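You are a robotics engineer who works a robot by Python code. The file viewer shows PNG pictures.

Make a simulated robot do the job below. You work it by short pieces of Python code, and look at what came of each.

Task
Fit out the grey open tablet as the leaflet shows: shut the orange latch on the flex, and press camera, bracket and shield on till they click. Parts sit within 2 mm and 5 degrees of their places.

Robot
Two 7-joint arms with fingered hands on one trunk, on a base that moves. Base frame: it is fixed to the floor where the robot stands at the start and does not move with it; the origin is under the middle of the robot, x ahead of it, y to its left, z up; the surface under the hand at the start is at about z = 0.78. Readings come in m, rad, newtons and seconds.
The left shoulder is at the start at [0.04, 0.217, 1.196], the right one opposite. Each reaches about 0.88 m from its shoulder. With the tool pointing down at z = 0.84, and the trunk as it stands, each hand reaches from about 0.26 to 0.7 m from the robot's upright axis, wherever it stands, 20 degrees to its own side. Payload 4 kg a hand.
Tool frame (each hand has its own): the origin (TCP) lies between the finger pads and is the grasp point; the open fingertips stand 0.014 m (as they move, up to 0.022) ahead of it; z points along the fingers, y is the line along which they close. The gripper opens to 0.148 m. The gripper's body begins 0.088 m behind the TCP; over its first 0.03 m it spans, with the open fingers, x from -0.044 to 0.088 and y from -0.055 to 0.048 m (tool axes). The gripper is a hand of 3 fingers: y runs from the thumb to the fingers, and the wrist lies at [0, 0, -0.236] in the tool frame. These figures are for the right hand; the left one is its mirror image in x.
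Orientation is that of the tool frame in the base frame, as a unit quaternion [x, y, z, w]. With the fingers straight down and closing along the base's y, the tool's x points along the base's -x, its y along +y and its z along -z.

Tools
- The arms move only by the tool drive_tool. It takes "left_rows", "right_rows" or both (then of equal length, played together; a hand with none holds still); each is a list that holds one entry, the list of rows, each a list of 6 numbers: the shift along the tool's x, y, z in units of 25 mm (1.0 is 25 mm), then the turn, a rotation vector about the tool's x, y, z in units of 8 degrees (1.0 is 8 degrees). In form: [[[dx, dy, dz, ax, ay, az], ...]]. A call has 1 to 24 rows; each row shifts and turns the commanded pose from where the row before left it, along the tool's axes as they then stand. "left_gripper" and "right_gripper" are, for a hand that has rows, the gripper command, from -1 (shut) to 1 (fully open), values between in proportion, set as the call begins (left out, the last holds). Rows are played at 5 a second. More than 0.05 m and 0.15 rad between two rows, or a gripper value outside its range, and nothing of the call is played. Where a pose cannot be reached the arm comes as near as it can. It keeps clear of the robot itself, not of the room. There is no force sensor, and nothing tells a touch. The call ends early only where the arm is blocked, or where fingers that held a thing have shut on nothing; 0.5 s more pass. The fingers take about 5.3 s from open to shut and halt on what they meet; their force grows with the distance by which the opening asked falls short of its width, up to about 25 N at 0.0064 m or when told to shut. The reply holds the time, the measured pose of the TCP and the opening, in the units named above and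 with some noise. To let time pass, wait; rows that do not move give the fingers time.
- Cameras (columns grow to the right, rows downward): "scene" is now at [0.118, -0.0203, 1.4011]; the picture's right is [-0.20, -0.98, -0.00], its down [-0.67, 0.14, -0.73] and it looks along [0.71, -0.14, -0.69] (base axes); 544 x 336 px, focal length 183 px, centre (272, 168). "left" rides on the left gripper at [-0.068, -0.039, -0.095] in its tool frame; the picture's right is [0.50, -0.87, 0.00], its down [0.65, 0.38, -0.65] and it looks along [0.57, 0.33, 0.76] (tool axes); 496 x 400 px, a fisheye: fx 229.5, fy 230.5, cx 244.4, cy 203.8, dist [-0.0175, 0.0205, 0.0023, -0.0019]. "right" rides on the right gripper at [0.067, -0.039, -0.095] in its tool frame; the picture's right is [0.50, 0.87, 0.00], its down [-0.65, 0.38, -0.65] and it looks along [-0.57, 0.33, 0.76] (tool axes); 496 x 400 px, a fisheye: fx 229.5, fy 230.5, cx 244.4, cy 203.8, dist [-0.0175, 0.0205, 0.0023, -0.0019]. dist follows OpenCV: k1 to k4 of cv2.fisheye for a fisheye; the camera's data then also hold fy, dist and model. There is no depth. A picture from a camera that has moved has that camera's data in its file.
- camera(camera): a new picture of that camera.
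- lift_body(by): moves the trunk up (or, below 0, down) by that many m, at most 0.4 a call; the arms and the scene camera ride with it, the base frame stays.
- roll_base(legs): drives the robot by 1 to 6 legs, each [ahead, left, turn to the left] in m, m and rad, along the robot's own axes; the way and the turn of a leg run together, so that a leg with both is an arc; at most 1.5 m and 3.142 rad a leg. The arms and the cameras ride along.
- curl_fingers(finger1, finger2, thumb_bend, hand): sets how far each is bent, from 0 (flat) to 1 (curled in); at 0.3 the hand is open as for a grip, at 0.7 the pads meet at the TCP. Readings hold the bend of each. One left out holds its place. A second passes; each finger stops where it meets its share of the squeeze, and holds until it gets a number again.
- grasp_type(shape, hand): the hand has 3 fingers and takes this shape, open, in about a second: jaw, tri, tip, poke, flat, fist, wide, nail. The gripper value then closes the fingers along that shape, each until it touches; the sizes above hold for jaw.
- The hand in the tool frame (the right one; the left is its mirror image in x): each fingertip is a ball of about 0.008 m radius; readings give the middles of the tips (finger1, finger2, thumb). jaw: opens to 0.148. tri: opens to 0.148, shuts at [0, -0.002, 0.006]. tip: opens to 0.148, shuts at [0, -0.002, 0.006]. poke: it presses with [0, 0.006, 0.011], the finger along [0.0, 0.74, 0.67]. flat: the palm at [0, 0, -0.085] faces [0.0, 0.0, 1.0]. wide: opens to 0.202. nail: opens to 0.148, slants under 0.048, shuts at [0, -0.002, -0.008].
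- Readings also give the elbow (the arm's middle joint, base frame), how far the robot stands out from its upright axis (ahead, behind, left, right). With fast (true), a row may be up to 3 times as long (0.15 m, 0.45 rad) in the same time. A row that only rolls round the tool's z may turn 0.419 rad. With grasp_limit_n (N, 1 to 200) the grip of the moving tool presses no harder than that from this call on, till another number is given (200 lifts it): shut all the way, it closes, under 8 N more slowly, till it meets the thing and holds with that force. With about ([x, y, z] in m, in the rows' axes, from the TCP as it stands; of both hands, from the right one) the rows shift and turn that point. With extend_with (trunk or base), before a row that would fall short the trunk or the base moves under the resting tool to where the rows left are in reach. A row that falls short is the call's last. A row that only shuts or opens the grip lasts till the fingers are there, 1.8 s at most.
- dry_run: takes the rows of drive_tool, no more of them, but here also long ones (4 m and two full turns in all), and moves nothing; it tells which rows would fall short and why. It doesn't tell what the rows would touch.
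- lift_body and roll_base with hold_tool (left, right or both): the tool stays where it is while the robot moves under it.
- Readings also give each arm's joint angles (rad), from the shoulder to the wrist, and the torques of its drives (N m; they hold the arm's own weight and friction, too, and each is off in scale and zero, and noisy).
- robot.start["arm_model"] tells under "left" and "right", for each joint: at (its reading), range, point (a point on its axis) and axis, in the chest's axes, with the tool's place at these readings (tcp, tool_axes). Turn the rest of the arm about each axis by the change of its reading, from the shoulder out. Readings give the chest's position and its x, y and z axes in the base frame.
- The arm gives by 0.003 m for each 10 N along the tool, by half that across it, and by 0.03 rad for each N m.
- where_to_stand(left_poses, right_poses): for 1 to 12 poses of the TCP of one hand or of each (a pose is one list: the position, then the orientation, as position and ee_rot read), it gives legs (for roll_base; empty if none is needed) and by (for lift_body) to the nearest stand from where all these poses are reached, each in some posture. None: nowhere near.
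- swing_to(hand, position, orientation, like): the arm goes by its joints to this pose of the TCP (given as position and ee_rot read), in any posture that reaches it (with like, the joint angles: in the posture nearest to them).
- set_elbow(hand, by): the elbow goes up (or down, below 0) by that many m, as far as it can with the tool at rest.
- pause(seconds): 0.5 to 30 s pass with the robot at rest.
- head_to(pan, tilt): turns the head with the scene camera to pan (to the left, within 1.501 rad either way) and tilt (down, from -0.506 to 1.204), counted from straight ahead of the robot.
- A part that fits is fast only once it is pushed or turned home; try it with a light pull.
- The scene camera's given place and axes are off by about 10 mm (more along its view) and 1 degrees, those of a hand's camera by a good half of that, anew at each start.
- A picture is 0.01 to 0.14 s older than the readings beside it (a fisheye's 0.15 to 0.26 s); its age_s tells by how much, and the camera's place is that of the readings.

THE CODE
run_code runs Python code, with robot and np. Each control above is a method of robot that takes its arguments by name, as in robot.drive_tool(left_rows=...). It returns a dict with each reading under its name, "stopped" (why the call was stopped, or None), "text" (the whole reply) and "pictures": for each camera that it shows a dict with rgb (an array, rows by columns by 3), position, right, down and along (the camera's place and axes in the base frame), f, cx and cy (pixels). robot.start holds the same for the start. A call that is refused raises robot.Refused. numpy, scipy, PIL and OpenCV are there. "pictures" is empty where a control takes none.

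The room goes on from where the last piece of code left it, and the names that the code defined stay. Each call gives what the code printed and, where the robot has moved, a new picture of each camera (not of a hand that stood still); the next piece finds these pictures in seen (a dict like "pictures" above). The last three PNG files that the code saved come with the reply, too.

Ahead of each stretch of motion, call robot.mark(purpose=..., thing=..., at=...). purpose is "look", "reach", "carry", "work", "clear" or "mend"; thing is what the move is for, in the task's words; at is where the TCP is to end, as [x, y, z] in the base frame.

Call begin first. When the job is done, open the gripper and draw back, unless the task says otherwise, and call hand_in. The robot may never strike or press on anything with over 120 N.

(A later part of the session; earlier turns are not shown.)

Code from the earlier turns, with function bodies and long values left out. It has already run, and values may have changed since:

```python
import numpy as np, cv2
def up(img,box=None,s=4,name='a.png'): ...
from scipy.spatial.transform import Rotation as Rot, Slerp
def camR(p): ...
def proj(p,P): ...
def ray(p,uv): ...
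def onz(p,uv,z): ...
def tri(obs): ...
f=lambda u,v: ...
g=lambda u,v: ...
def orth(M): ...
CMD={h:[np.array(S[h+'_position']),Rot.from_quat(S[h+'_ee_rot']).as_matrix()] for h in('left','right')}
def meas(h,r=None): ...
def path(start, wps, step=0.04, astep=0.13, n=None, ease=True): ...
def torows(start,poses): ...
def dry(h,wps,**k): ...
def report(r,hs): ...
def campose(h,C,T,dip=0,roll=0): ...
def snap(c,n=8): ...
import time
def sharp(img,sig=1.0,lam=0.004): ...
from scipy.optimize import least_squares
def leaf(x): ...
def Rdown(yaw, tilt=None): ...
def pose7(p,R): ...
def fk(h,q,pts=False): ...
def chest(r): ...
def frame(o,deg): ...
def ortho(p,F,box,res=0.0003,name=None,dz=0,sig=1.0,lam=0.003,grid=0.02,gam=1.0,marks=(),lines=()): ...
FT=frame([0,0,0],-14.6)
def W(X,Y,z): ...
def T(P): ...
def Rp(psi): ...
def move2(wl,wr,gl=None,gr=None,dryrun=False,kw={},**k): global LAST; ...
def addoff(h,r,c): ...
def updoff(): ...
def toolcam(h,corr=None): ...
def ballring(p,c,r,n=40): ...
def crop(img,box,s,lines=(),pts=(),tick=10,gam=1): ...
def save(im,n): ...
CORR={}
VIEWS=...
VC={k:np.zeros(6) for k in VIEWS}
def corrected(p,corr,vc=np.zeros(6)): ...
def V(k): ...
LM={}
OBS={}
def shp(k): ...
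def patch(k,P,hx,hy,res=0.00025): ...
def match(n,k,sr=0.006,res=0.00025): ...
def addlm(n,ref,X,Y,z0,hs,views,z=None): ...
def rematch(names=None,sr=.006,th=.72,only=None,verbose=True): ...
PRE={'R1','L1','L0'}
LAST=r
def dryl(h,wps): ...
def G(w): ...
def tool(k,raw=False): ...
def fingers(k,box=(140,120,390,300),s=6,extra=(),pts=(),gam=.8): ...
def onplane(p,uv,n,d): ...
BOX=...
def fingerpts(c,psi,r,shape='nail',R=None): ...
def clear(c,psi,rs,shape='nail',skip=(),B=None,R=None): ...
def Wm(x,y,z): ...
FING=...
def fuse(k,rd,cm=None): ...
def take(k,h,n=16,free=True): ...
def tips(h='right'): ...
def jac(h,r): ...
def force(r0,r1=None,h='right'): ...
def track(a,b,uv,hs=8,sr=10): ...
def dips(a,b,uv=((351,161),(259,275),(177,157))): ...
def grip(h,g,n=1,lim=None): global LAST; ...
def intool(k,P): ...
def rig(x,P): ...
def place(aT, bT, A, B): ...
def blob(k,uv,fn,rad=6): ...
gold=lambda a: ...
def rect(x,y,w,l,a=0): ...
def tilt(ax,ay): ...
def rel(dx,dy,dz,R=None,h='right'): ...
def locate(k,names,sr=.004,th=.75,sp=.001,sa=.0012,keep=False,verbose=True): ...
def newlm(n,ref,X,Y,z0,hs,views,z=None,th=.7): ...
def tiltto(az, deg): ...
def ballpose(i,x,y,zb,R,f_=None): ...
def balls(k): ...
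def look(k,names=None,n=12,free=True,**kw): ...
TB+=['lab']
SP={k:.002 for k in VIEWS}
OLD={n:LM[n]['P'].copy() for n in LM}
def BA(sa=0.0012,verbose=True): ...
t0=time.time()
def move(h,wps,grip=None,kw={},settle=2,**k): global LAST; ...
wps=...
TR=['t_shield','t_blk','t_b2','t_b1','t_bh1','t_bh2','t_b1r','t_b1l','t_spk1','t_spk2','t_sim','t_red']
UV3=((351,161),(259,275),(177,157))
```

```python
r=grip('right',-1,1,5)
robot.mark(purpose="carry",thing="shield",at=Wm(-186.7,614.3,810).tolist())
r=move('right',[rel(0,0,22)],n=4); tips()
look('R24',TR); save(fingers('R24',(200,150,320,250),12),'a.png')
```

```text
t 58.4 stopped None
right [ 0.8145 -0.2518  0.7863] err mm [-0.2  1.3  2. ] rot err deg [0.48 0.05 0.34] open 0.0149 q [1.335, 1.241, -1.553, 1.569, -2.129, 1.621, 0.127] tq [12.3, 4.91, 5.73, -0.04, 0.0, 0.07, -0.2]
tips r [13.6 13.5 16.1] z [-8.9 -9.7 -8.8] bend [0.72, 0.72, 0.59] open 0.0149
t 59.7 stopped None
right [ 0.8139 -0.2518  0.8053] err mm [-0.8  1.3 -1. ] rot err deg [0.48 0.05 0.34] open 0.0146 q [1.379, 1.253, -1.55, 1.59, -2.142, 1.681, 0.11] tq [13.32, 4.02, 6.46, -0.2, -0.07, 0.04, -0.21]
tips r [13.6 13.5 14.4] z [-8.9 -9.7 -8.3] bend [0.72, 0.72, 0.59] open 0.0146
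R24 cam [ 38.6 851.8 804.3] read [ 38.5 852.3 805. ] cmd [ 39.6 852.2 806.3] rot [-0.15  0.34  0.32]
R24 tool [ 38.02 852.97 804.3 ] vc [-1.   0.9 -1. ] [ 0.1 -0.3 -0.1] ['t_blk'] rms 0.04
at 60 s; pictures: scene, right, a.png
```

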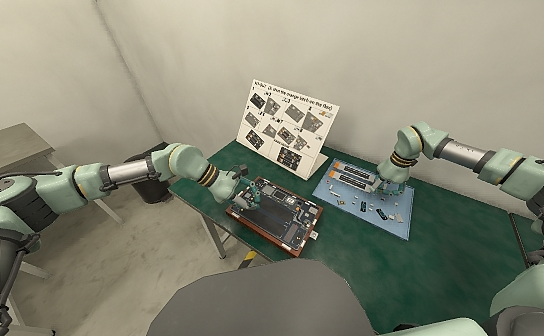

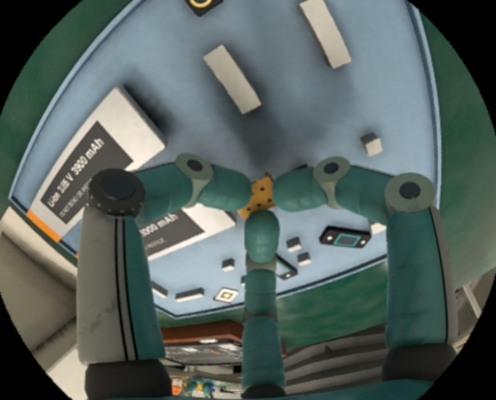

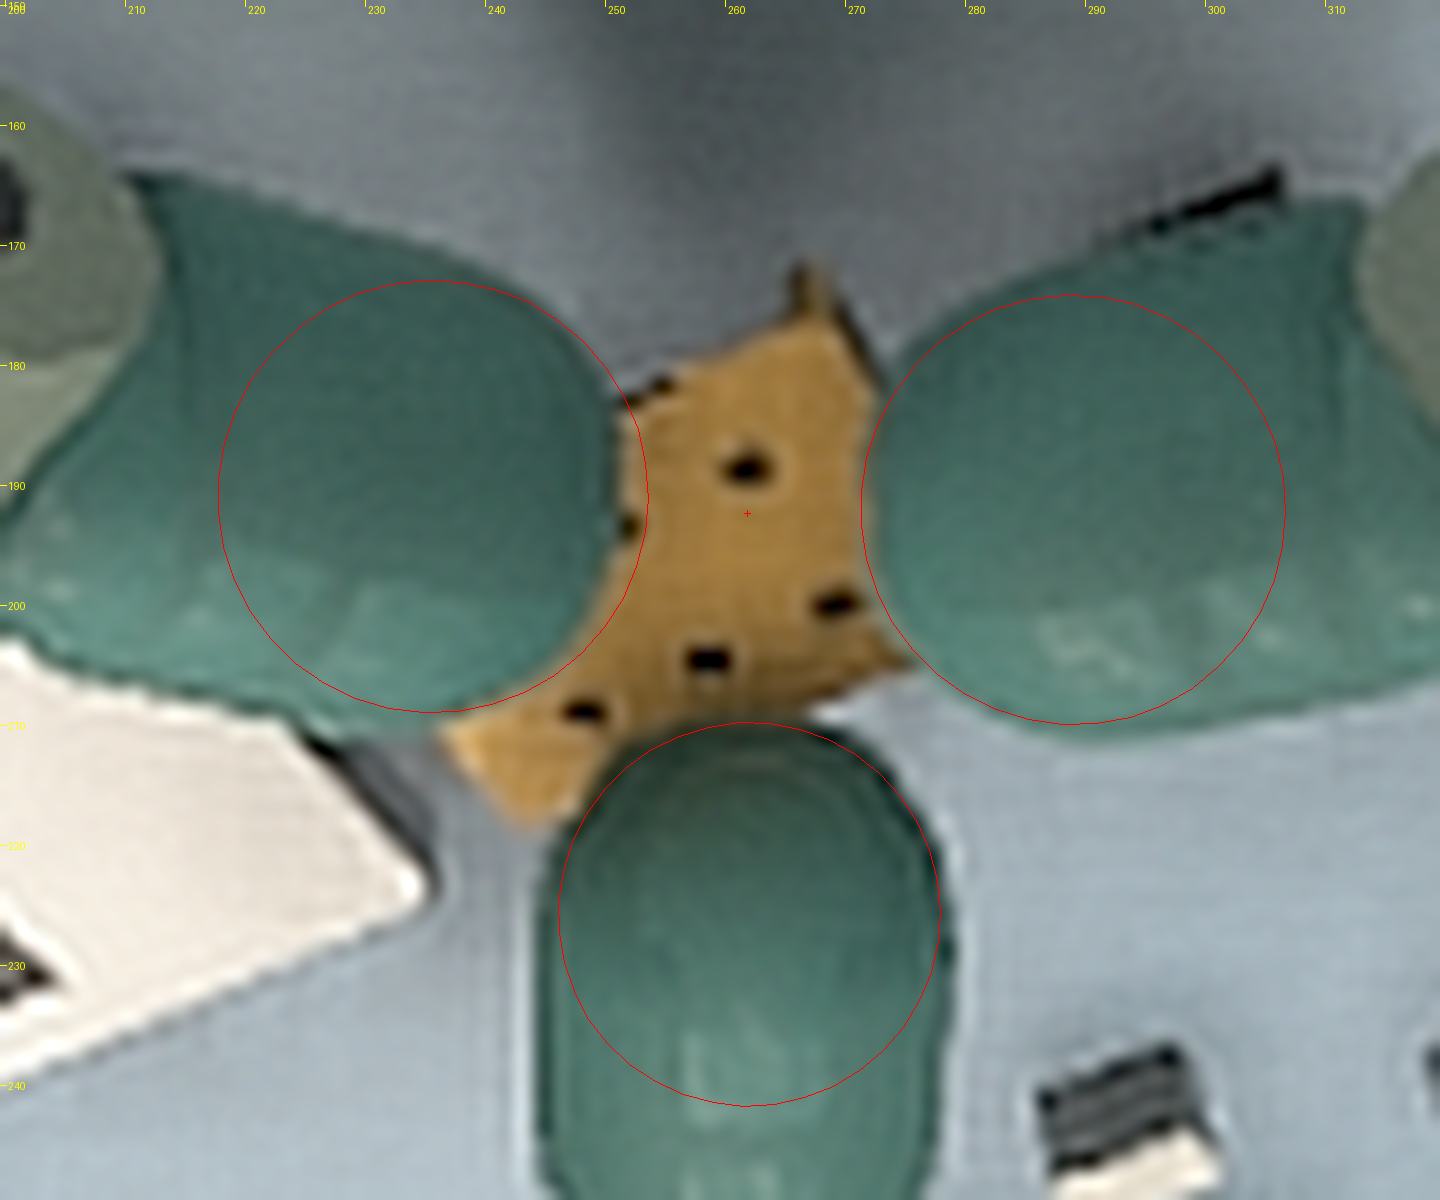

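```python
tc=toolcam('right',CORR['right'])
def spot(k,uv,rad=2,sign=-1,ch=None):
    im=shp(k); im=im.mean(2) if ch is None else ch(im); uv=np.array(uv,float)
    for i in range(4):
        g_=np.arange(-rad,rad+.01,.25); xx,yy=np.meshgrid(g_,g_)
        a=sign*cv2.remap(im,(xx+uv[0]).astype(np.float32),(yy+uv[1]).astype(np.float32),cv2.INTER_CUBIC); a=np.clip(a-(a.max()*.5+np.percentile(a,25)*.5),0,None)*(xx**2+yy**2<=rad**2)
        uv=uv+[(a*xx).sum()/a.sum(),(a*yy).sum()/a.sum()]
    return uv
u23=[spot('R23',u) for u in[(270,186.7),(258.6,191.3),(247.1,196),(276.6,198.4),(265.3,203),(254.6,207)]]
u22=[spot('R22',u) for u in[(269.3,178.6),(258.8,182.9),(248.3,187.3),(275.3,189.9),(265,194),(255,198)]]
H23=np.array([onplane(tc,u,np.array([0,0,1.]),-.0035) for u in u23]); print(H23*1e3,np.linalg.norm(H23[0]-H23[2]),np.linalg.norm(H23[3]-H23[5]),np.linalg.norm(H23[:3]-H23[3:],axis=1))
SH=np.array([[6,4,0],[0,4,0],[-6,4,0],[6,-4,0],[0,-4,0],[-6,-4,0]])/1e3*[1.005,1,1]
def fitpart(obs,c0,yaw0,sz=2.,st=3.,verbose=True):
    # obs: (view, model point, pixel); pose in table mm / deg
    def PR(x): return Wm(*x[:3]),tilt(x[3],x[4])@Rot.from_euler('z',x[5]-104.6,degrees=True).as_matrix()
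    vv={k:V(k) for k,_,_ in obs}
    def fun(x):
        c,R=PR(x); return np.r_[np.concatenate([proj(vv[k],c+R@m)-u for k,m,u in obs])/.2,(x[2]-c0[2])/sz,x[3:5]/st]
    o=least_squares(fun,np.r_[c0,0,0,yaw0]); sd=np.sqrt(np.diag(np.linalg.inv(o.jac.T@o.jac)))
    if verbose: print('part',np.round(o.x,2),'sd',np.round(sd,1),'rms px',round(float(np.sqrt(np.mean(o.fun[:-3]**2))*.2),2))
    return PR(o.x)
fitpart([('R23',m,u) for m,u in zip(SH,u23)],(39,852,787.4),-4)
u24=[spot('R24',u) for u in[(261.8,188.6),(269.2,199.9),(258.6,204.5),(248.3,208.9)]]
c_,R_=fitpart([('R24',m,u) for m,u in zip(SH[[0,3,4,5]],u24)]+[('R24',SH[1],np.array([251.3,193.5]))],(35,852,807),-4,sz=3,st=10)
print(intool('R24',c_)*1e3)
```

```text
[[ 6.9323 -0.2039 -3.5   ]
 [ 1.8547 -3.328  -3.5   ]
 [-3.2064 -6.5985 -3.5   ]
 [ 2.6928  6.5831 -3.5   ]
 [-2.5067  3.302  -3.5   ]
 [-7.4823  0.1985 -3.5   ]] 0.011986750327113087 0.012012302254215545 [0.008  0.0079 0.008 ]
part [ 38.01 852.25 786.48  -0.31   0.54  -4.44] sd [0.2 0.5 0.7 1.  1.  0.5] rms px 0.08
part [ 33.01 851.21 804.52  -1.85   0.71  -2.37] sd [0.4 0.8 1.  1.4 1.3 0.6] rms px 0.08
[-5.2532 -0.7782 -0.1829]
at 60 s; pictures: none, as the robot has not moved
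```

```python
def inhand(k,c,R): t,Rt=tool(k); return Rt.T@(c-t),Rt.T@R
def toolfor(ih,x,y,z,yaw,level=True):
    Rpart=Rot.from_euler('z',yaw-104.6,degrees=True).as_matrix(); Rt=Rpart@ih[1].T
    if not level:
        d=T(-Rt[:,1]); Rt=Rp(np.degrees(np.arctan2(d[1],d[0])))
    return Wm(x,y,z)-Rt@ih[0],Rt
IH=inhand('R24',c_,R_)
SHT=(-186.7,614.3,-90.4)
P=toolfor(IH,SHT[0],SHT[1],820,SHT[2],level=False)
wps=[(Wm(25,835,832),Rp(110)),(P[0]+Wm(15,15,22),Rp(36)),(P[0]+Wm(0,0,10),P[1]),P]
r=dry('right',wps,step=.025)
if 'every row' in r['text']:
    r=move('right',wps,step=.025); tips(); look('R25'); take('L11','left'); locate('L11',TB)
    save(fingers('R25',(160,120,360,280),7),'a.png'); save(crop(sharp(VIEWS['L11'][1]['avg'],1,.003),(150,10,270,100),11,gam=.8),'b.png')
```

```text
every row is in reach
right fingertips at the last pose, as now bent (base frame): [[0.622, 0.028, 0.829], [0.645, 0.035, 0.829], [0.639, 0.011, 0.829]]
t 64.7 stopped None
right [0.6354 0.0276 0.8198] err mm [-0.9  2.4 -0. ] rot err deg [0.   0.   0.31] open 0.0145 q [1.244, 0.668, -1.333, 2.028, -2.517, 2.112, 2.398] tq [16.43, 3.06, 6.21, 1.29, -0.01, -0.03, -0.21]
tips r [13.6 13.5 14.4] z [-8.9 -9.7 -8.3] bend [0.72, 0.72, 0.59] open 0.0145
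R25 cam [-187.4  609.6  819.7] read [-186.9  609.1  819.5] cmd [-184.8  609.4  819.8] rot [-0.    0.03  0.43]
R25 tool [-188.73  608.18  818.61] vc [-2.5 -1.2 -1.1] [ 0.3 -0.3  0.5] ['spkR', 'chipS', 'gold', 'simtxt', 'simc', 'wire', 'xtal', 'ant1', 'batA', 'slots', 'simc2'] rms 0.26
L11 cam [-292.4  521.4  863.7] read [-292.5  522.   864.4] cmd [-289.7  520.5  865.4] rot [-0.16  0.16  0.02]
L11 tool [-292.97  522.44  864.61] vc [-0.5  0.8  0.6] [-0.1 -0.1  0.1] ['spkR', 'chipS', 'gold', 'wire', 'xtal', 'cpu', 'spkL', 'campad'] rms 0.07
at 65 s; pictures: scene, right, a.png, b.png
```

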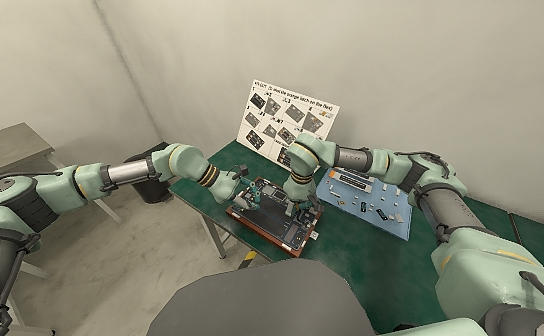

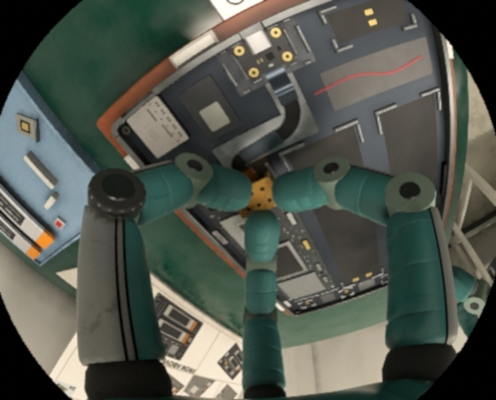

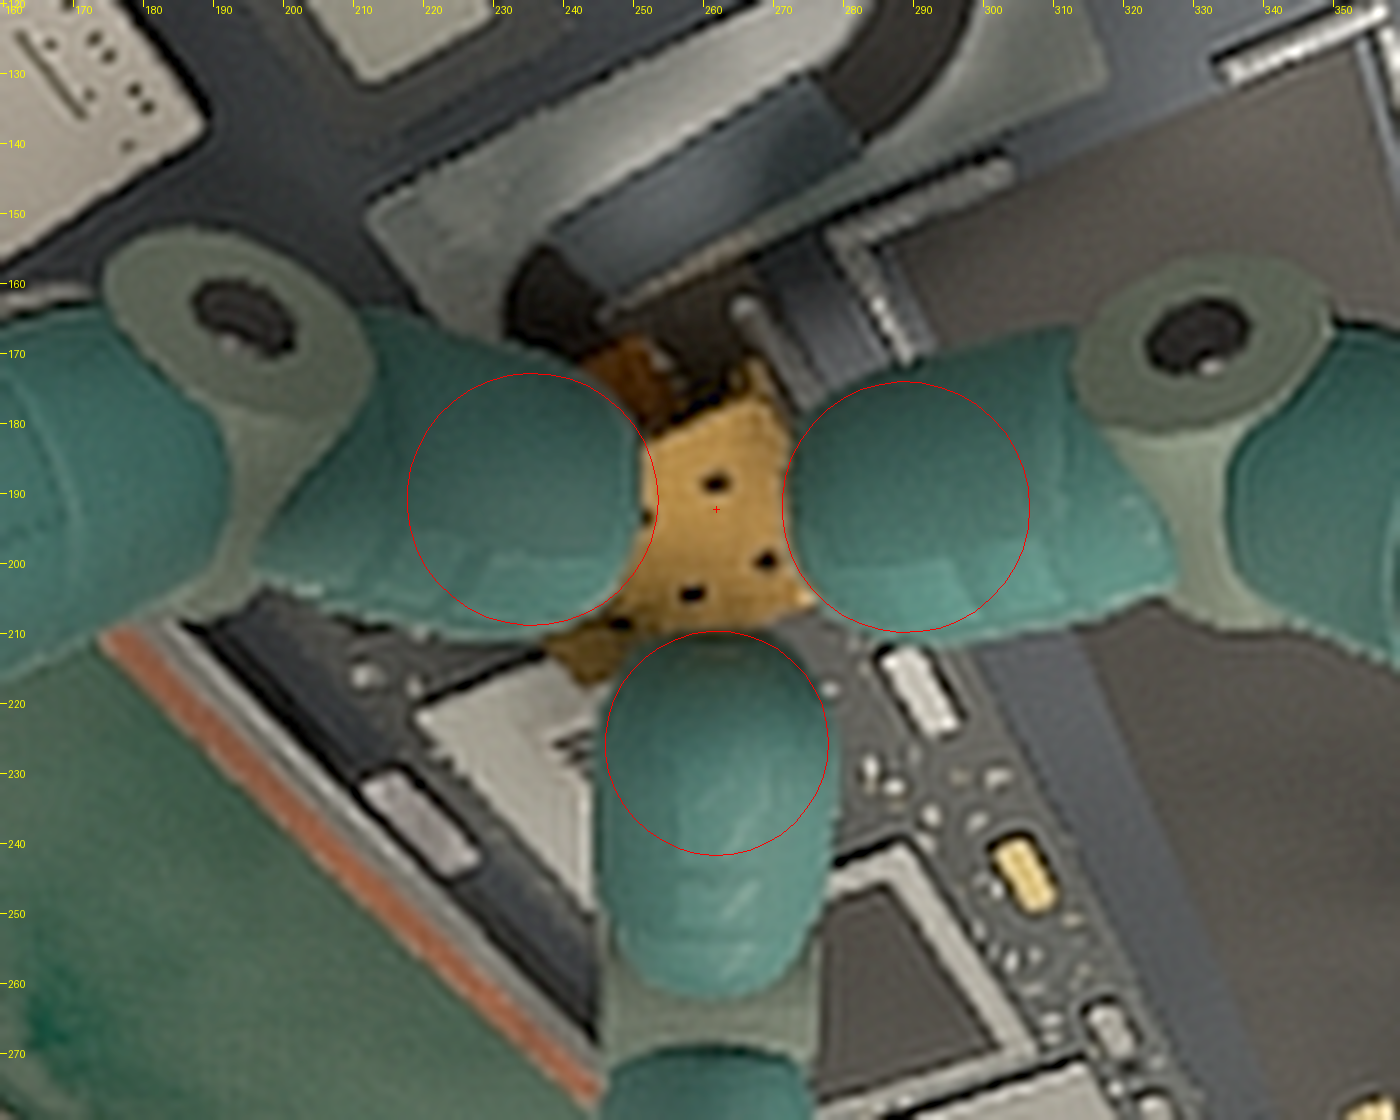

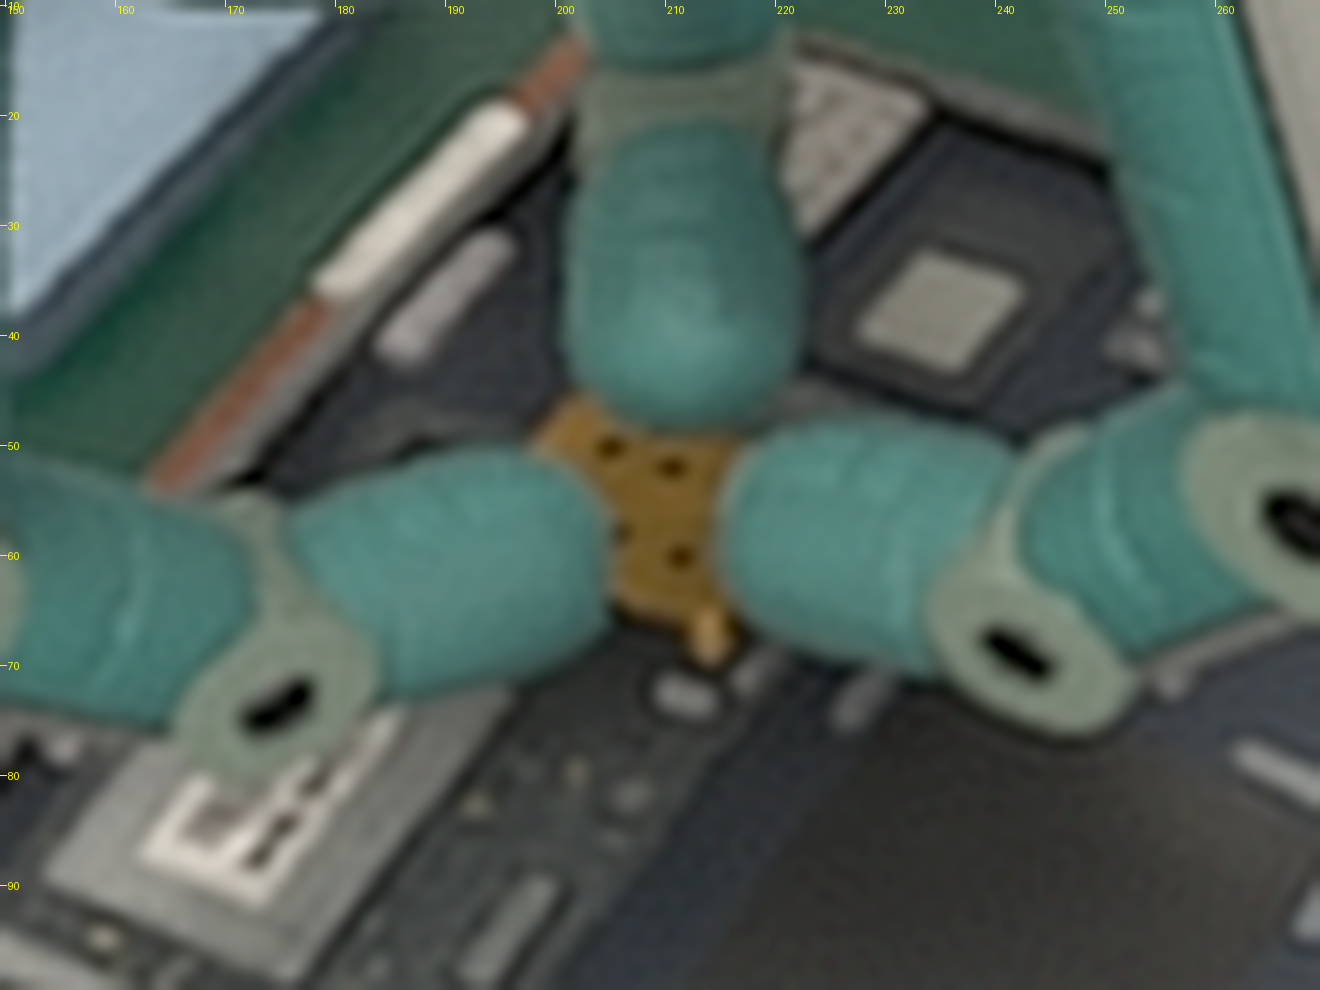

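```python
SP['R25']=.002; locate('R25',TB,sp=.002,sa=.003,keep=True); locate('L10',TB,keep=True); OLD={n:LM[n]['P'].copy() for n in LM}; BA(verbose=False)
print({n:np.round(T(LM[n]['P']-OLD[n])*1e3,1).tolist() for n in('chipB','chipS','xtal','spkR')}); locate('L11',TB); print(T(tool('R25')[0]),VC['R25'])
def shieldobs(k): return [(k,m,spot(k,u)) for m,u in zip(SH[[0,3,4,5]],u24)]
c_,R_=fitpart(shieldobs('R25')+[('L11',m,spot('L11',u,1.5)) for m,u in zip(SH[[1,0,3]],[(205,50.2),(210.7,52),(211.5,60.1)])],(-190,613,819),-90,sz=3,st=3)
IH=inhand('R25',c_,R_); print(IH[0]*1e3)
ims=[ortho(V(k),FT,(-0.203,-0.170,0.597,0.632),0.00007,dz=.8088,gam=.9,grid=.005,lam=.002,lines=[rect(-186.7,614.3,18.3,24.3,-.4)]) for k in('L4','R16','L10')]
save(np.hstack(ims),'a.png')
```

```text
R25 tool [-188.73  608.16  818.64] vc [-2.5 -1.3 -1.1] [ 0.2 -0.9  0.5] ['spkR', 'chipS', 'gold', 'simtxt', 'simc', 'wire', 'xtal', 'ant1', 'batA', 'slots', 'simc2'] rms 0.25
L10 tool [-292.46  522.88  864.68] vc [-0.2  0.9  0.7] [-0.3 -0.4 -0.1] ['spkR', 'chipS', 'chipB', 'gold', 'simc', 'wire', 'xtal', 'cpu', 'ant1', 'spkL', 'campad', 'simc2'] rms 0.14
cost 104.43382979018205
L [ 3.7851 -6.2277  7.0166 -0.8614  5.776   6.9552] [0.4329 0.3803 0.4429 1.9418 1.8289 1.4619]
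R [-7.5934  2.3213  9.4932  1.5035 -5.16   -4.2116] [0.2559 0.2667 0.3795 1.4593 1.3127 1.3152]
{'chipB': [0.0, -0.1, -0.1], 'chipS': [0.0, -0.2, -0.2], 'xtal': [0.0, -0.1, -0.1], 'spkR': [0.1, -0.1, -0.1]}
L11 tool [-292.94  522.12  864.4 ] vc [-0.5  0.5  0.4] [ 0.  -0.   0.1] ['spkR', 'chipS', 'gold', 'wire', 'xtal', 'cpu', 'spkL', 'campad'] rms 0.07
[-0.1886  0.6081  0.8186] [-0.0007  0.0026 -0.0012  0.0005 -0.0006  0.0001]
part [-189.44  613.08  821.09   -1.46  -10.64  -83.06] sd [0.1 0.1 0.1 0.9 1.  0.5] rms px 1.79
[-4.7268 -1.7888 -2.5007]
at 65 s; pictures: a.png
```

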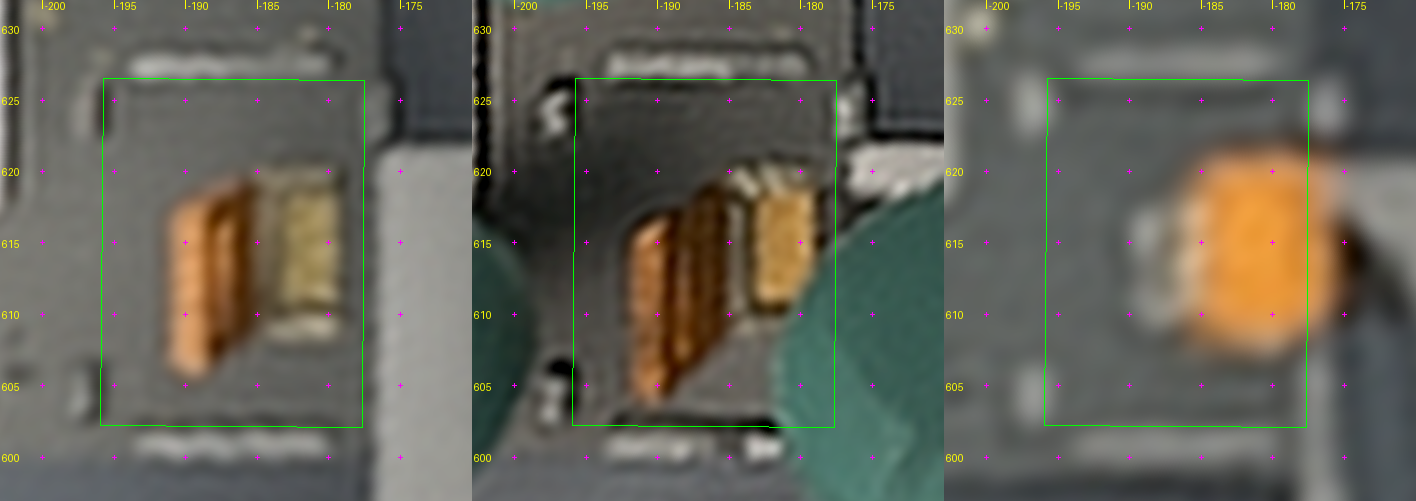

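```python
ob=shieldobs('R25')+[('L11',m,spot('L11',u,1.5)) for m,u in zip(SH[[1,0,3]],[(205,50.2),(210.7,52),(211.5,60.1)])]
for k,m,u in ob: print(k,m*1e3,u,proj(V(k),c_+R_@m))
print(u24)
ob=[('R25',m,u+np.mean([spot('R25',w)-w for w in u24[:2]],0)) for m,u in zip(SH[[0,3,4,5]],u24)]+[('L11',m,np.array(u)) for m,u in zip(SH[[1,0,3]],[(205,50.2),(210.7,52),(211.5,60.1)])]
c_,R_=fitpart(ob,(-190,613,819),-90,sz=3,st=3); IH=inhand('R25',c_,R_); print(IH[0]*1e3)
```

```text
R25 [6.03 4.   0.  ] [261.8313 188.6087] [259.4755 191.0926]
R25 [ 6.03 -4.    0.  ] [269.098  199.7546] [268.3446 199.4639]
R25 [ 0. -4.  0.] [258.4167 204.5003] [258.2965 204.5182]
R25 [-6.03 -4.    0.  ] [248.153  208.7425] [248.6301 209.3682]
L11 [0. 4. 0.] [205.0917  50.2945] [208.4204  52.0928]
L11 [6.03 4.   0.  ] [210.6203  52.1082] [214.5308  53.4168]
L11 [ 6.03 -4.    0.  ] [211.4765  60.1917] [210.7775  60.6527]
[array([261.8375, 188.639 ]), array([269.1862, 199.9435]), array([258.5932, 204.5778]), array([248.3781, 208.7633])]
part [-189.41  613.04  821.12   -1.98  -10.34  -82.67] sd [0.1 0.1 0.1 0.9 1.  0.5] rms px 1.81
[-4.6803 -1.7934 -2.5289]
at 65 s; pictures: none, as the robot has not moved
```

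```python
ob=shieldobs('R25')+[('L11',m,spot('L11',u,1.5)) for m,u in zip(SH[[2,1,3]],[(205,50.2),(210.7,52),(211.5,60.1)])]
c_,R_=fitpart(ob,(-190,613,819),-90,sz=3,st=3); IH=inhand('R25',c_,R_); print(IH[0]*1e3)
```

```text
part [-188.47  612.09  821.42   -0.79   -0.04  -89.63] sd [0.1 0.1 0.1 0.8 1.  0.5] rms px 0.13
[-3.3824 -2.1258 -2.8289]
at 65 s; pictures: none, as the robot has not moved
```

```python
def partat(k,ih):
    t,Rt=tool(k); c=T(t+Rt@ih[0])*1e3; d=T((Rt@ih[1])[:,0]); n=T((Rt@ih[1])[:,2]); y=np.degrees(np.arctan2(d[1],d[0])); print('part at',np.round(c,2),'yaw',round(y,2),'tilt',np.round(np.degrees([-n[1],n[0]]),1)); return c,y
def toward(k,ih,x,y,z,yaw=None,Rx=None):
    c,yw=partat(k,ih); t,Rt=tool(k); dR=Rot.from_euler('z',0 if yaw is None else (yaw-yw+180)%360-180,degrees=True).as_matrix()
    if Rx is not None: dR=Rx@dR
    return (CMD['right'][0]+Wm(x,y,z)-dR@Rt@ih[0]-t,dR@CMD['right'][1])
def up_(P,dz): return (P[0]+Wm(0,0,dz),P[1])
P=toward('R25',IH,-186.7,614.25,815.3,-90.4)
r=move('right',[up_(P,3),P],n=4); look('R26',sp=.002,sa=.002); partat('R26',IH); UV4=((331,167),(260,266),(194,165)); dips('R25','R26',UV4); r0=LAST
```

```text
part at [-188.47  612.09  821.42] yaw -89.63 tilt [-0.8 -0. ]
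t 65.9 stopped None
right [0.6379 0.0246 0.8136] err mm [-0.   1.6 -0.1] rot err deg [-0.03  0.23  0.27] open 0.0145 q [1.229, 0.679, -1.332, 2.026, -2.522, 2.101, 2.403] tq [16.45, 2.83, 6.16, 1.27, -0.03, 0.07, -0.16]
R26 cam [-184.1  611.9  812.7] read [-184.6  612.3  813.3] cmd [-183.   611.5  813.7] rot [-0.16 -0.13  0.26]
R26 tool [-185.15  611.56  812.97] vc [-1.1 -0.4 -0.5] [ 1.5 -2.7  2. ] ['spkR', 'chipS', 'gold', 'simc', 'wire', 'xtal', 'cpu', 'ant1', 'batA'] rms 0.26
part at [-184.96  615.55  815.8 ] yaw -90.46 tilt [-0.9 -0.1]
f1,f2,thumb px [array([-0.01,  0.01,  1.  ]), array([-0.  , -0.02,  1.  ]), array([-0.03, -0.06,  0.99])]
at 66 s; pictures: scene, right
```

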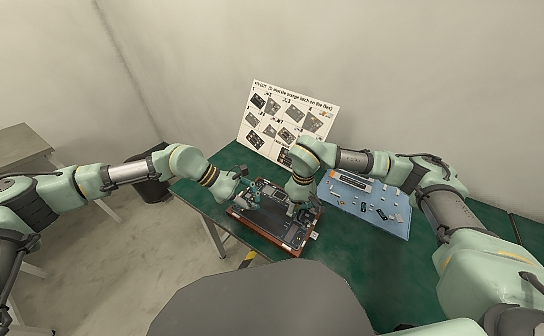

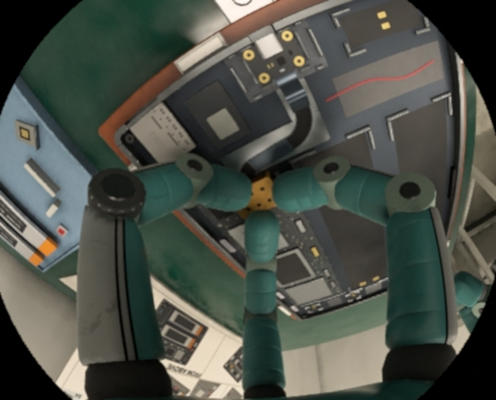

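```python
P=toward('R26',IH,-186.7,614.25,814.0,-90.4)
r=move('right',[P],n=2); look('R27',sp=.002,sa=.002); partat('R27',IH); dips('R26','R27',UV4); print(track('R26','R27',(262,197),8,3))
```

```text
part at [-184.96  615.55  815.8 ] yaw -90.46 tilt [-0.9 -0.1]
t 66.8 stopped None
right [0.637  0.0259 0.8123] err mm [-0.1  0.9  0.4] rot err deg [-0.13  0.1   0.32] open 0.0145 q [1.227, 0.675, -1.333, 2.026, -2.525, 2.101, 2.409] tq [16.19, 2.49, 5.68, 1.04, 0.04, 0.23, -0.16]
R27 cam [-185.4  610.3  812. ] read [-185.6  611.1  812. ] cmd [-184.8  610.2  811.9] rot [-0.15 -0.11  0.29]
R27 tool [-185.6   610.09  811.84] vc [-0.2 -0.5 -0.3] [ 1.1 -2.5  0.7] ['spkR', 'chipS', 'gold', 'wire', 'xtal', 'cpu', 'ant1', 'batA'] rms 0.22
part at [-185.41  614.08  814.67] yaw -90.44 tilt [-0.8 -0.1]
f1,f2,thumb px [array([-0.16,  0.25,  0.99]), array([ 0.3 , -0.04,  0.99]), array([0.76, 0.43, 0.99])]
[-0.06  0.16  0.98]
at 67 s; pictures: scene
```

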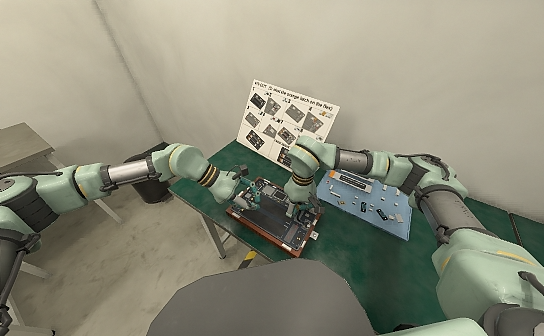

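```python
r=move('right',[rel(-1.2,0.1,0)],n=1); look('R28',sp=.002,sa=.002); partat('R28',IH); dips('R26','R28',UV4); print(track('R26','R28',(262,197),8,3))
take('L12','left'); locate('L12',TB)
t,R=tool('R28'); pts=[proj(V('L12'),t+R@(IH[0]+IH[1]@m)) for m in SH]
save(crop(sharp(VIEWS['L12'][1]['avg'],1,.003),(170,25,250,90),14,gam=.8,pts=pts),'b.png'); save(fingers('R28',(210,150,320,240),12),'a.png')
```

```text
t 67.5 stopped None
right [0.6369 0.0269 0.8127] err mm [-0.6  0.8  0.8] rot err deg [-0.03  0.23  0.21] open 0.0144 q [1.225, 0.672, -1.335, 2.025, -2.525, 2.101, 2.409] tq [16.33, 2.29, 5.93, 1.25, 0.02, 0.07, -0.17]
R28 cam [-184.8  610.1  811.9] read [-186.6  610.8  812.4] cmd [-186.   610.3  811.9] rot [-0.13 -0.03  0.24]
R28 tool [-186.33  609.57  811.25] vc [-0.6 -0.8 -0.8] [-0.4 -1.   0.7] ['spkR', 'chipS', 'gold', 'wire', 'xtal', 'cpu', 'ant1', 'batA'] rms 0.16
part at [-186.14  613.57  814.07] yaw -90.49 tilt [-0.9 -0.1]
f1,f2,thumb px [array([-0.19,  0.24,  0.99]), array([ 0.32, -0.08,  0.99]), array([0.72, 0.39, 0.98])]
[-0.13  0.12  0.98]
L12 cam [-292.4  521.4  863.8] read [-292.4  522.1  864.4] cmd [-289.7  520.5  865.4] rot [-0.16  0.16  0.01]
L12 tool [-292.89  522.12  864.43] vc [-0.5  0.5  0.4] [0.  0.1 0. ] ['spkR', 'chipS', 'gold', 'wire', 'xtal', 'cpu', 'spkL', 'campad'] rms 0.11
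at 68 s; pictures: scene, b.png, a.png
```

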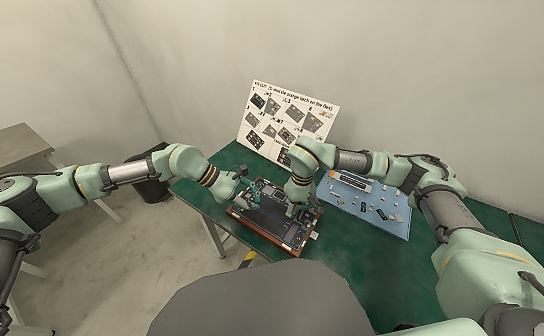

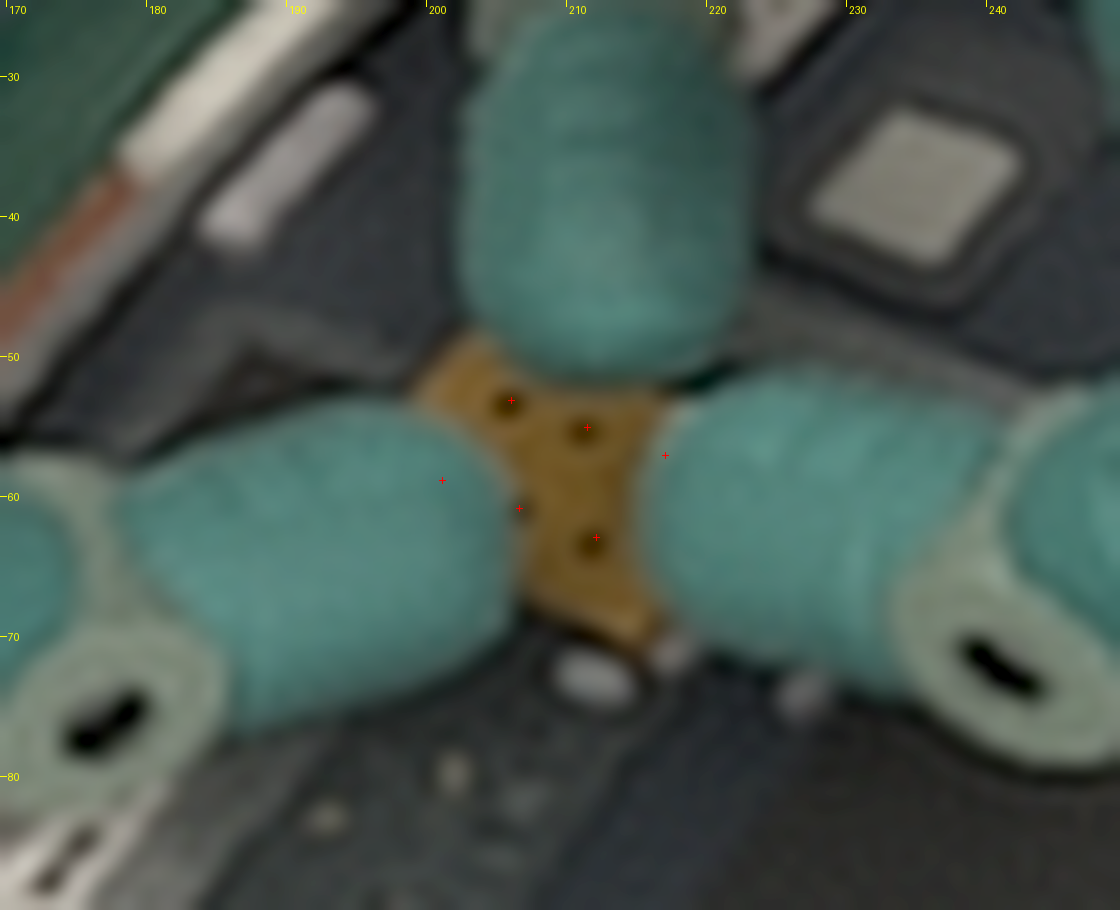

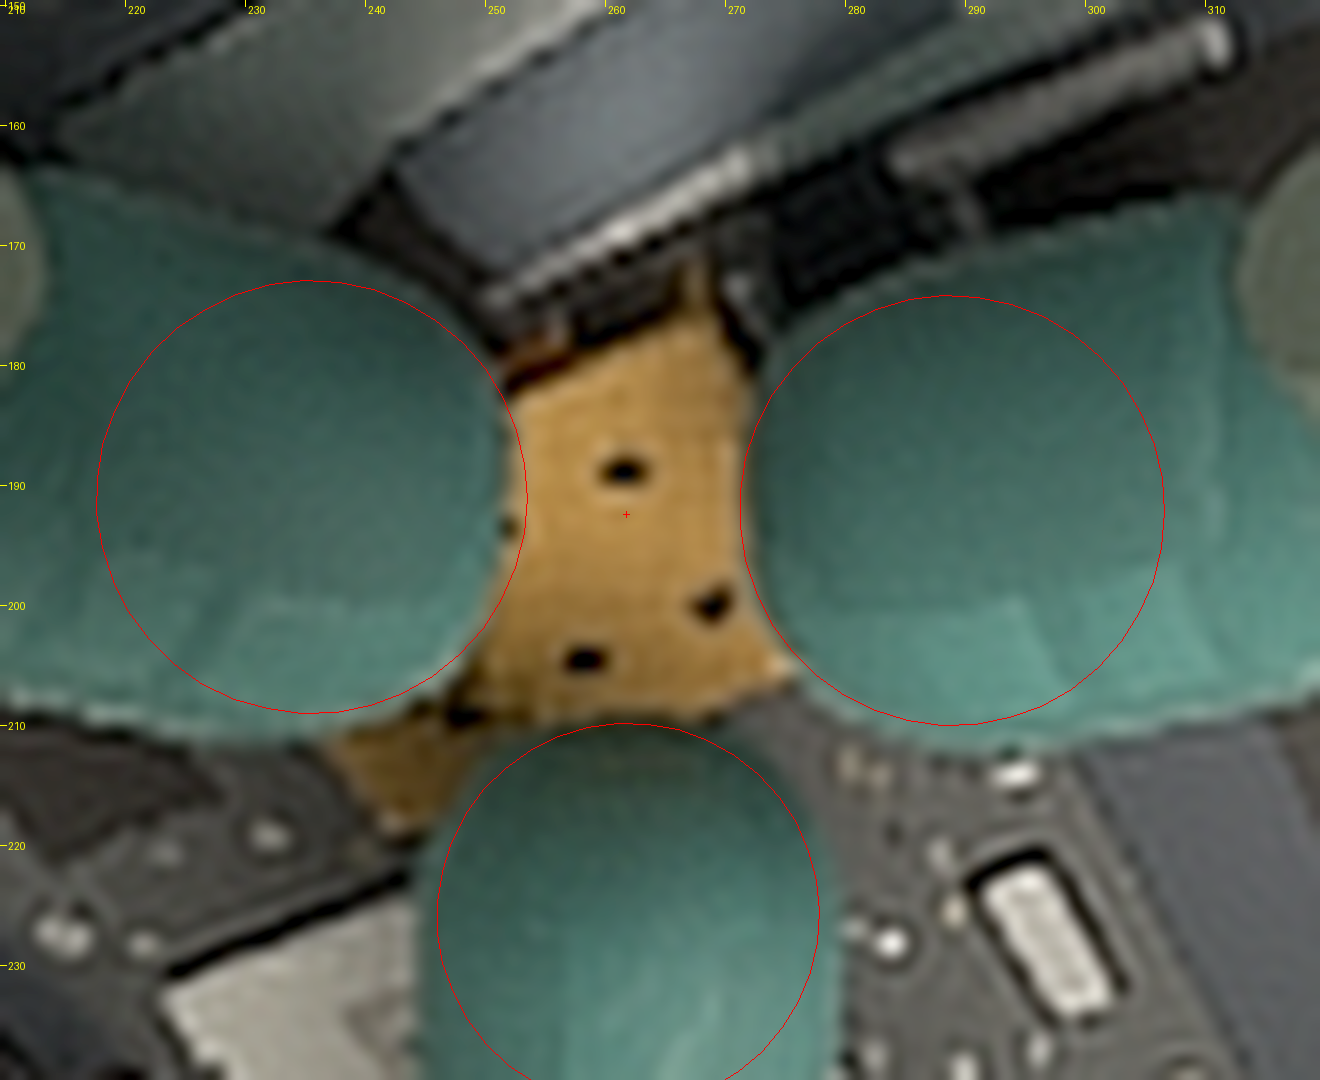

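```python
r=move('right',[rel(-0.3,0.6,-2.0)],n=2); force(r0); look('R29',sp=.002,sa=.002,free=False); partat('R29',IH); dips('R28','R29',UV4); print(track('R28','R29',(262,197),8,3))
take('L13','left'); locate('L13',TB)
t,R=tool('R29'); ob=shieldobs('R29')[:3]+[('L13',m,spot('L13',proj(V('L13'),t+R@(IH[0]+IH[1]@m)),1.5)) for m in SH[[2,1,3]]]
c_,R_=fitpart(ob,(-187,614,812),-90,sz=3,st=5)
```

```text
t 68.4 stopped None
right [0.6366 0.0275 0.81  ] err mm [-1.5  1.2  0.1] rot err deg [-0.03  0.23  0.21] open 0.0144 q [1.223, 0.672, -1.335, 2.023, -2.527, 2.098, 2.409] tq [16.38, 3.05, 5.74, 1.37, 0.08, 0.1, -0.15]
force on hand [-0.3  0.2  0.6] resid [ 0.29  0.19 -0.16  0.07  0.03 -0.05  0.01]
R29 cam [-186.4  608.9  810. ] read [-187.1  610.3  809.7] cmd [-186.3  610.9  809.9] rot [-0.22  0.09  0.32]
R29 tool [-186.72  609.81  809.64] vc [ 0.   0.2 -0.3] [ 0.4 -2.1  0.1] ['chipS', 'gold', 'wire', 'xtal', 'cpu', 'ant1', 'batA'] rms 0.14
part at [-186.52  613.81  812.46] yaw -90.44 tilt [-0.9  0. ]
f1,f2,thumb px [array([-0.  , -0.04,  1.  ]), array([ 0.02, -0.02,  1.  ]), array([-0.02, -0.01,  1.  ])]
[-0.08  0.02  1.  ]
L13 cam [-292.4  521.4  863.8] read [-292.4  522.1  864.4] cmd [-289.7  520.5  865.4] rot [-0.16  0.16  0.02]
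L13 tool [-292.87  522.15  864.38] vc [-0.5  0.5  0.3] [0.  0.1 0.2] ['spkR', 'chipS', 'gold', 'wire', 'xtal', 'cpu', 'spkL', 'campad'] rms 0.09
part [-186.48  613.96  812.5    -1.34    0.19  -90.82] sd [0.1 0.1 0.1 1.2 1.1 0.6] rms px 0.1
at 68 s; pictures: scene
```

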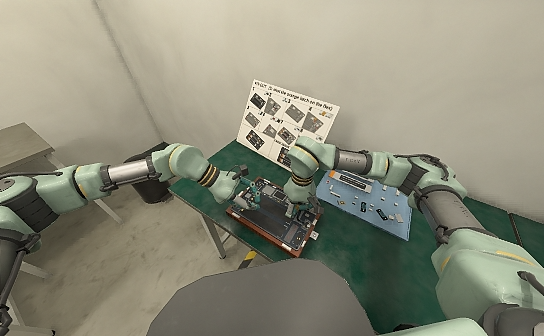

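```python
r=move('right',[rel(-0.1,0.2,-1.5)],n=1); force(r0); look('R30',sp=.002,sa=.002,free=False); partat('R30',IH); dips('R29','R30',UV4); print(track('R29','R30',(262,197),8,3))
take('L14','left'); locate('L14',TB)
t,R=tool('R30'); ob=shieldobs('R30')[:3]+[('L14',m,spot('L14',proj(V('L14'),t+R@(IH[0]+IH[1]@m)),1.5)) for m in SH[[2,1,3]]]
c_,R_=fitpart(ob,(-187,614,812),-90,sz=3,st=5)
```

```text
t 69.1 stopped None
right [0.6384 0.0261 0.8093] err mm [ 0.  -0.2  0.9] rot err deg [-0.03  0.23  0.21] open 0.0145 q [1.222, 0.672, -1.335, 2.019, -2.527, 2.096, 2.407] tq [16.67, 2.55, 5.99, 0.69, -0.36, -0.16, -0.17]
force on hand [ 1.1 -1.   1.3] resid [ 0.29 -0.35 -0.11 -0.18  0.    0.03 -0.01]
R30 cam [-187.2  609.7  810.2] read [-186.2  612.4  809. ] cmd [-186.4  611.1  808.4] rot [-0.21 -0.01  0.26]
R30 tool [-186.72  610.09  809.28] vc [ 0.1 -0.9 -0.5] [-0.5 -1.6  0.2] ['spkR', 'chipS', 'gold', 'wire', 'xtal', 'cpu', 'batA'] rms 0.24
part at [-186.52  614.08  812.1 ] yaw -90.5 tilt [-0.9 -0.1]
f1,f2,thumb px [array([ 0.05, -0.02,  0.99]), array([-0.04, -0.02,  1.  ]), array([ 0.03, -0.01,  1.  ])]
[-0.01 -0.04  0.99]
L14 cam [-292.4  521.2  863.8] read [-292.4  521.9  864.5] cmd [-289.7  520.5  865.4] rot [-0.15  0.16  0.02]
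L14 tool [-292.8   521.88  864.52] vc [-0.4  0.4  0.4] [ 0.2 -0.2 -0.2] ['spkR', 'chipS', 'gold', 'wire', 'xtal', 'cpu', 'spkL', 'campad'] rms 0.12
part [-186.62  614.27  811.89   -1.81    0.54  -90.63] sd [0.1 0.1 0.1 1.2 1.1 0.6] rms px 0.16
at 69 s; pictures: scene
```

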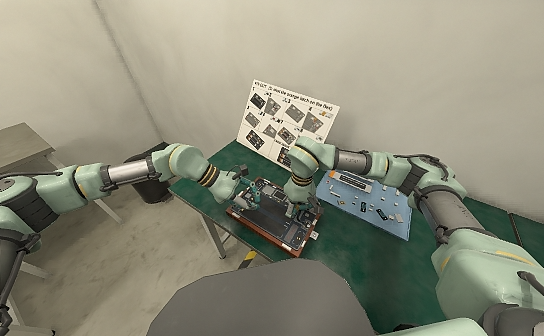

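```python
def shieldfit(kr,kl,guess):
    look(kr,sp=.002,sa=.002,free=False); take(kl,'left'); locate(kl,TB,verbose=False)
    c0,R0=guess
    ob=[(kr,m,spot(kr,proj(V(kr),c0+R0@m))) for m in SH[[0,3,4]]]+[(kl,m,spot(kl,proj(V(kl),c0+R0@m),1.5)) for m in SH[[2,1,3]]]
    return fitpart(ob,T(c0)*1e3,-90,sz=3,st=5)
robot.mark(purpose="work",thing="shield",at=rel(0,0,-1)[0].tolist())
r=move('right',[rel(0,0,-5)],n=4); force(r0); tips(); G1=shieldfit('R31','L15',(c_,R_)); dips('R30','R31',UV4)
save(fingers('R31',(210,150,320,240),12),'a.png')
```

```text
t 70.4 stopped None
right [0.6372 0.0266 0.8094] err mm [-1.2  0.3  6. ] rot err deg [0.1  0.13 0.21] open 0.016 q [1.218, 0.67, -1.335, 2.014, -2.531, 2.093, 2.405] tq [13.2, 2.48, 3.42, -0.47, -0.67, -0.55, -0.22]
force on hand [ 2.9 -1.8 11.9] resid [ 0.41 -0.36 -0.13 -0.32  0.04  0.02 -0.06]
tips r [13.6 13.5 15.3] z [ -8.9  -9.7 -10.8] bend [0.73, 0.72, 0.59] open 0.016
R31 cam [-186.1  610.7  807.6] read [-186.4  611.1  809.1] cmd [-186.4  611.1  803.4] rot [-0.11  0.06  0.15]
R31 tool [-186.83  609.97  808.46] vc [-0.6 -0.9  0.2] [-0.  -0.6  0.7] ['spkR', 'chipS', 'gold', 'xtal', 'cpu', 'ant1', 'batA'] rms 0.12
L15 cam [-291.1  521.8  863.3] read [-292.8  522.5  863.4] cmd [-289.7  520.5  865.4] rot [-0.16  0.04  0.  ]
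part [-186.78  614.23  811.52   -0.79    1.11  -90.31] sd [0.1 0.1 0.1 1.2 1.1 0.6] rms px 0.12
f1,f2,thumb px [array([ 0.19, -0.25,  0.99]), array([-0.24,  0.2 ,  0.99]), array([-0.99, -0.2 ,  0.99])]
at 70 s; pictures: scene, a.png
```

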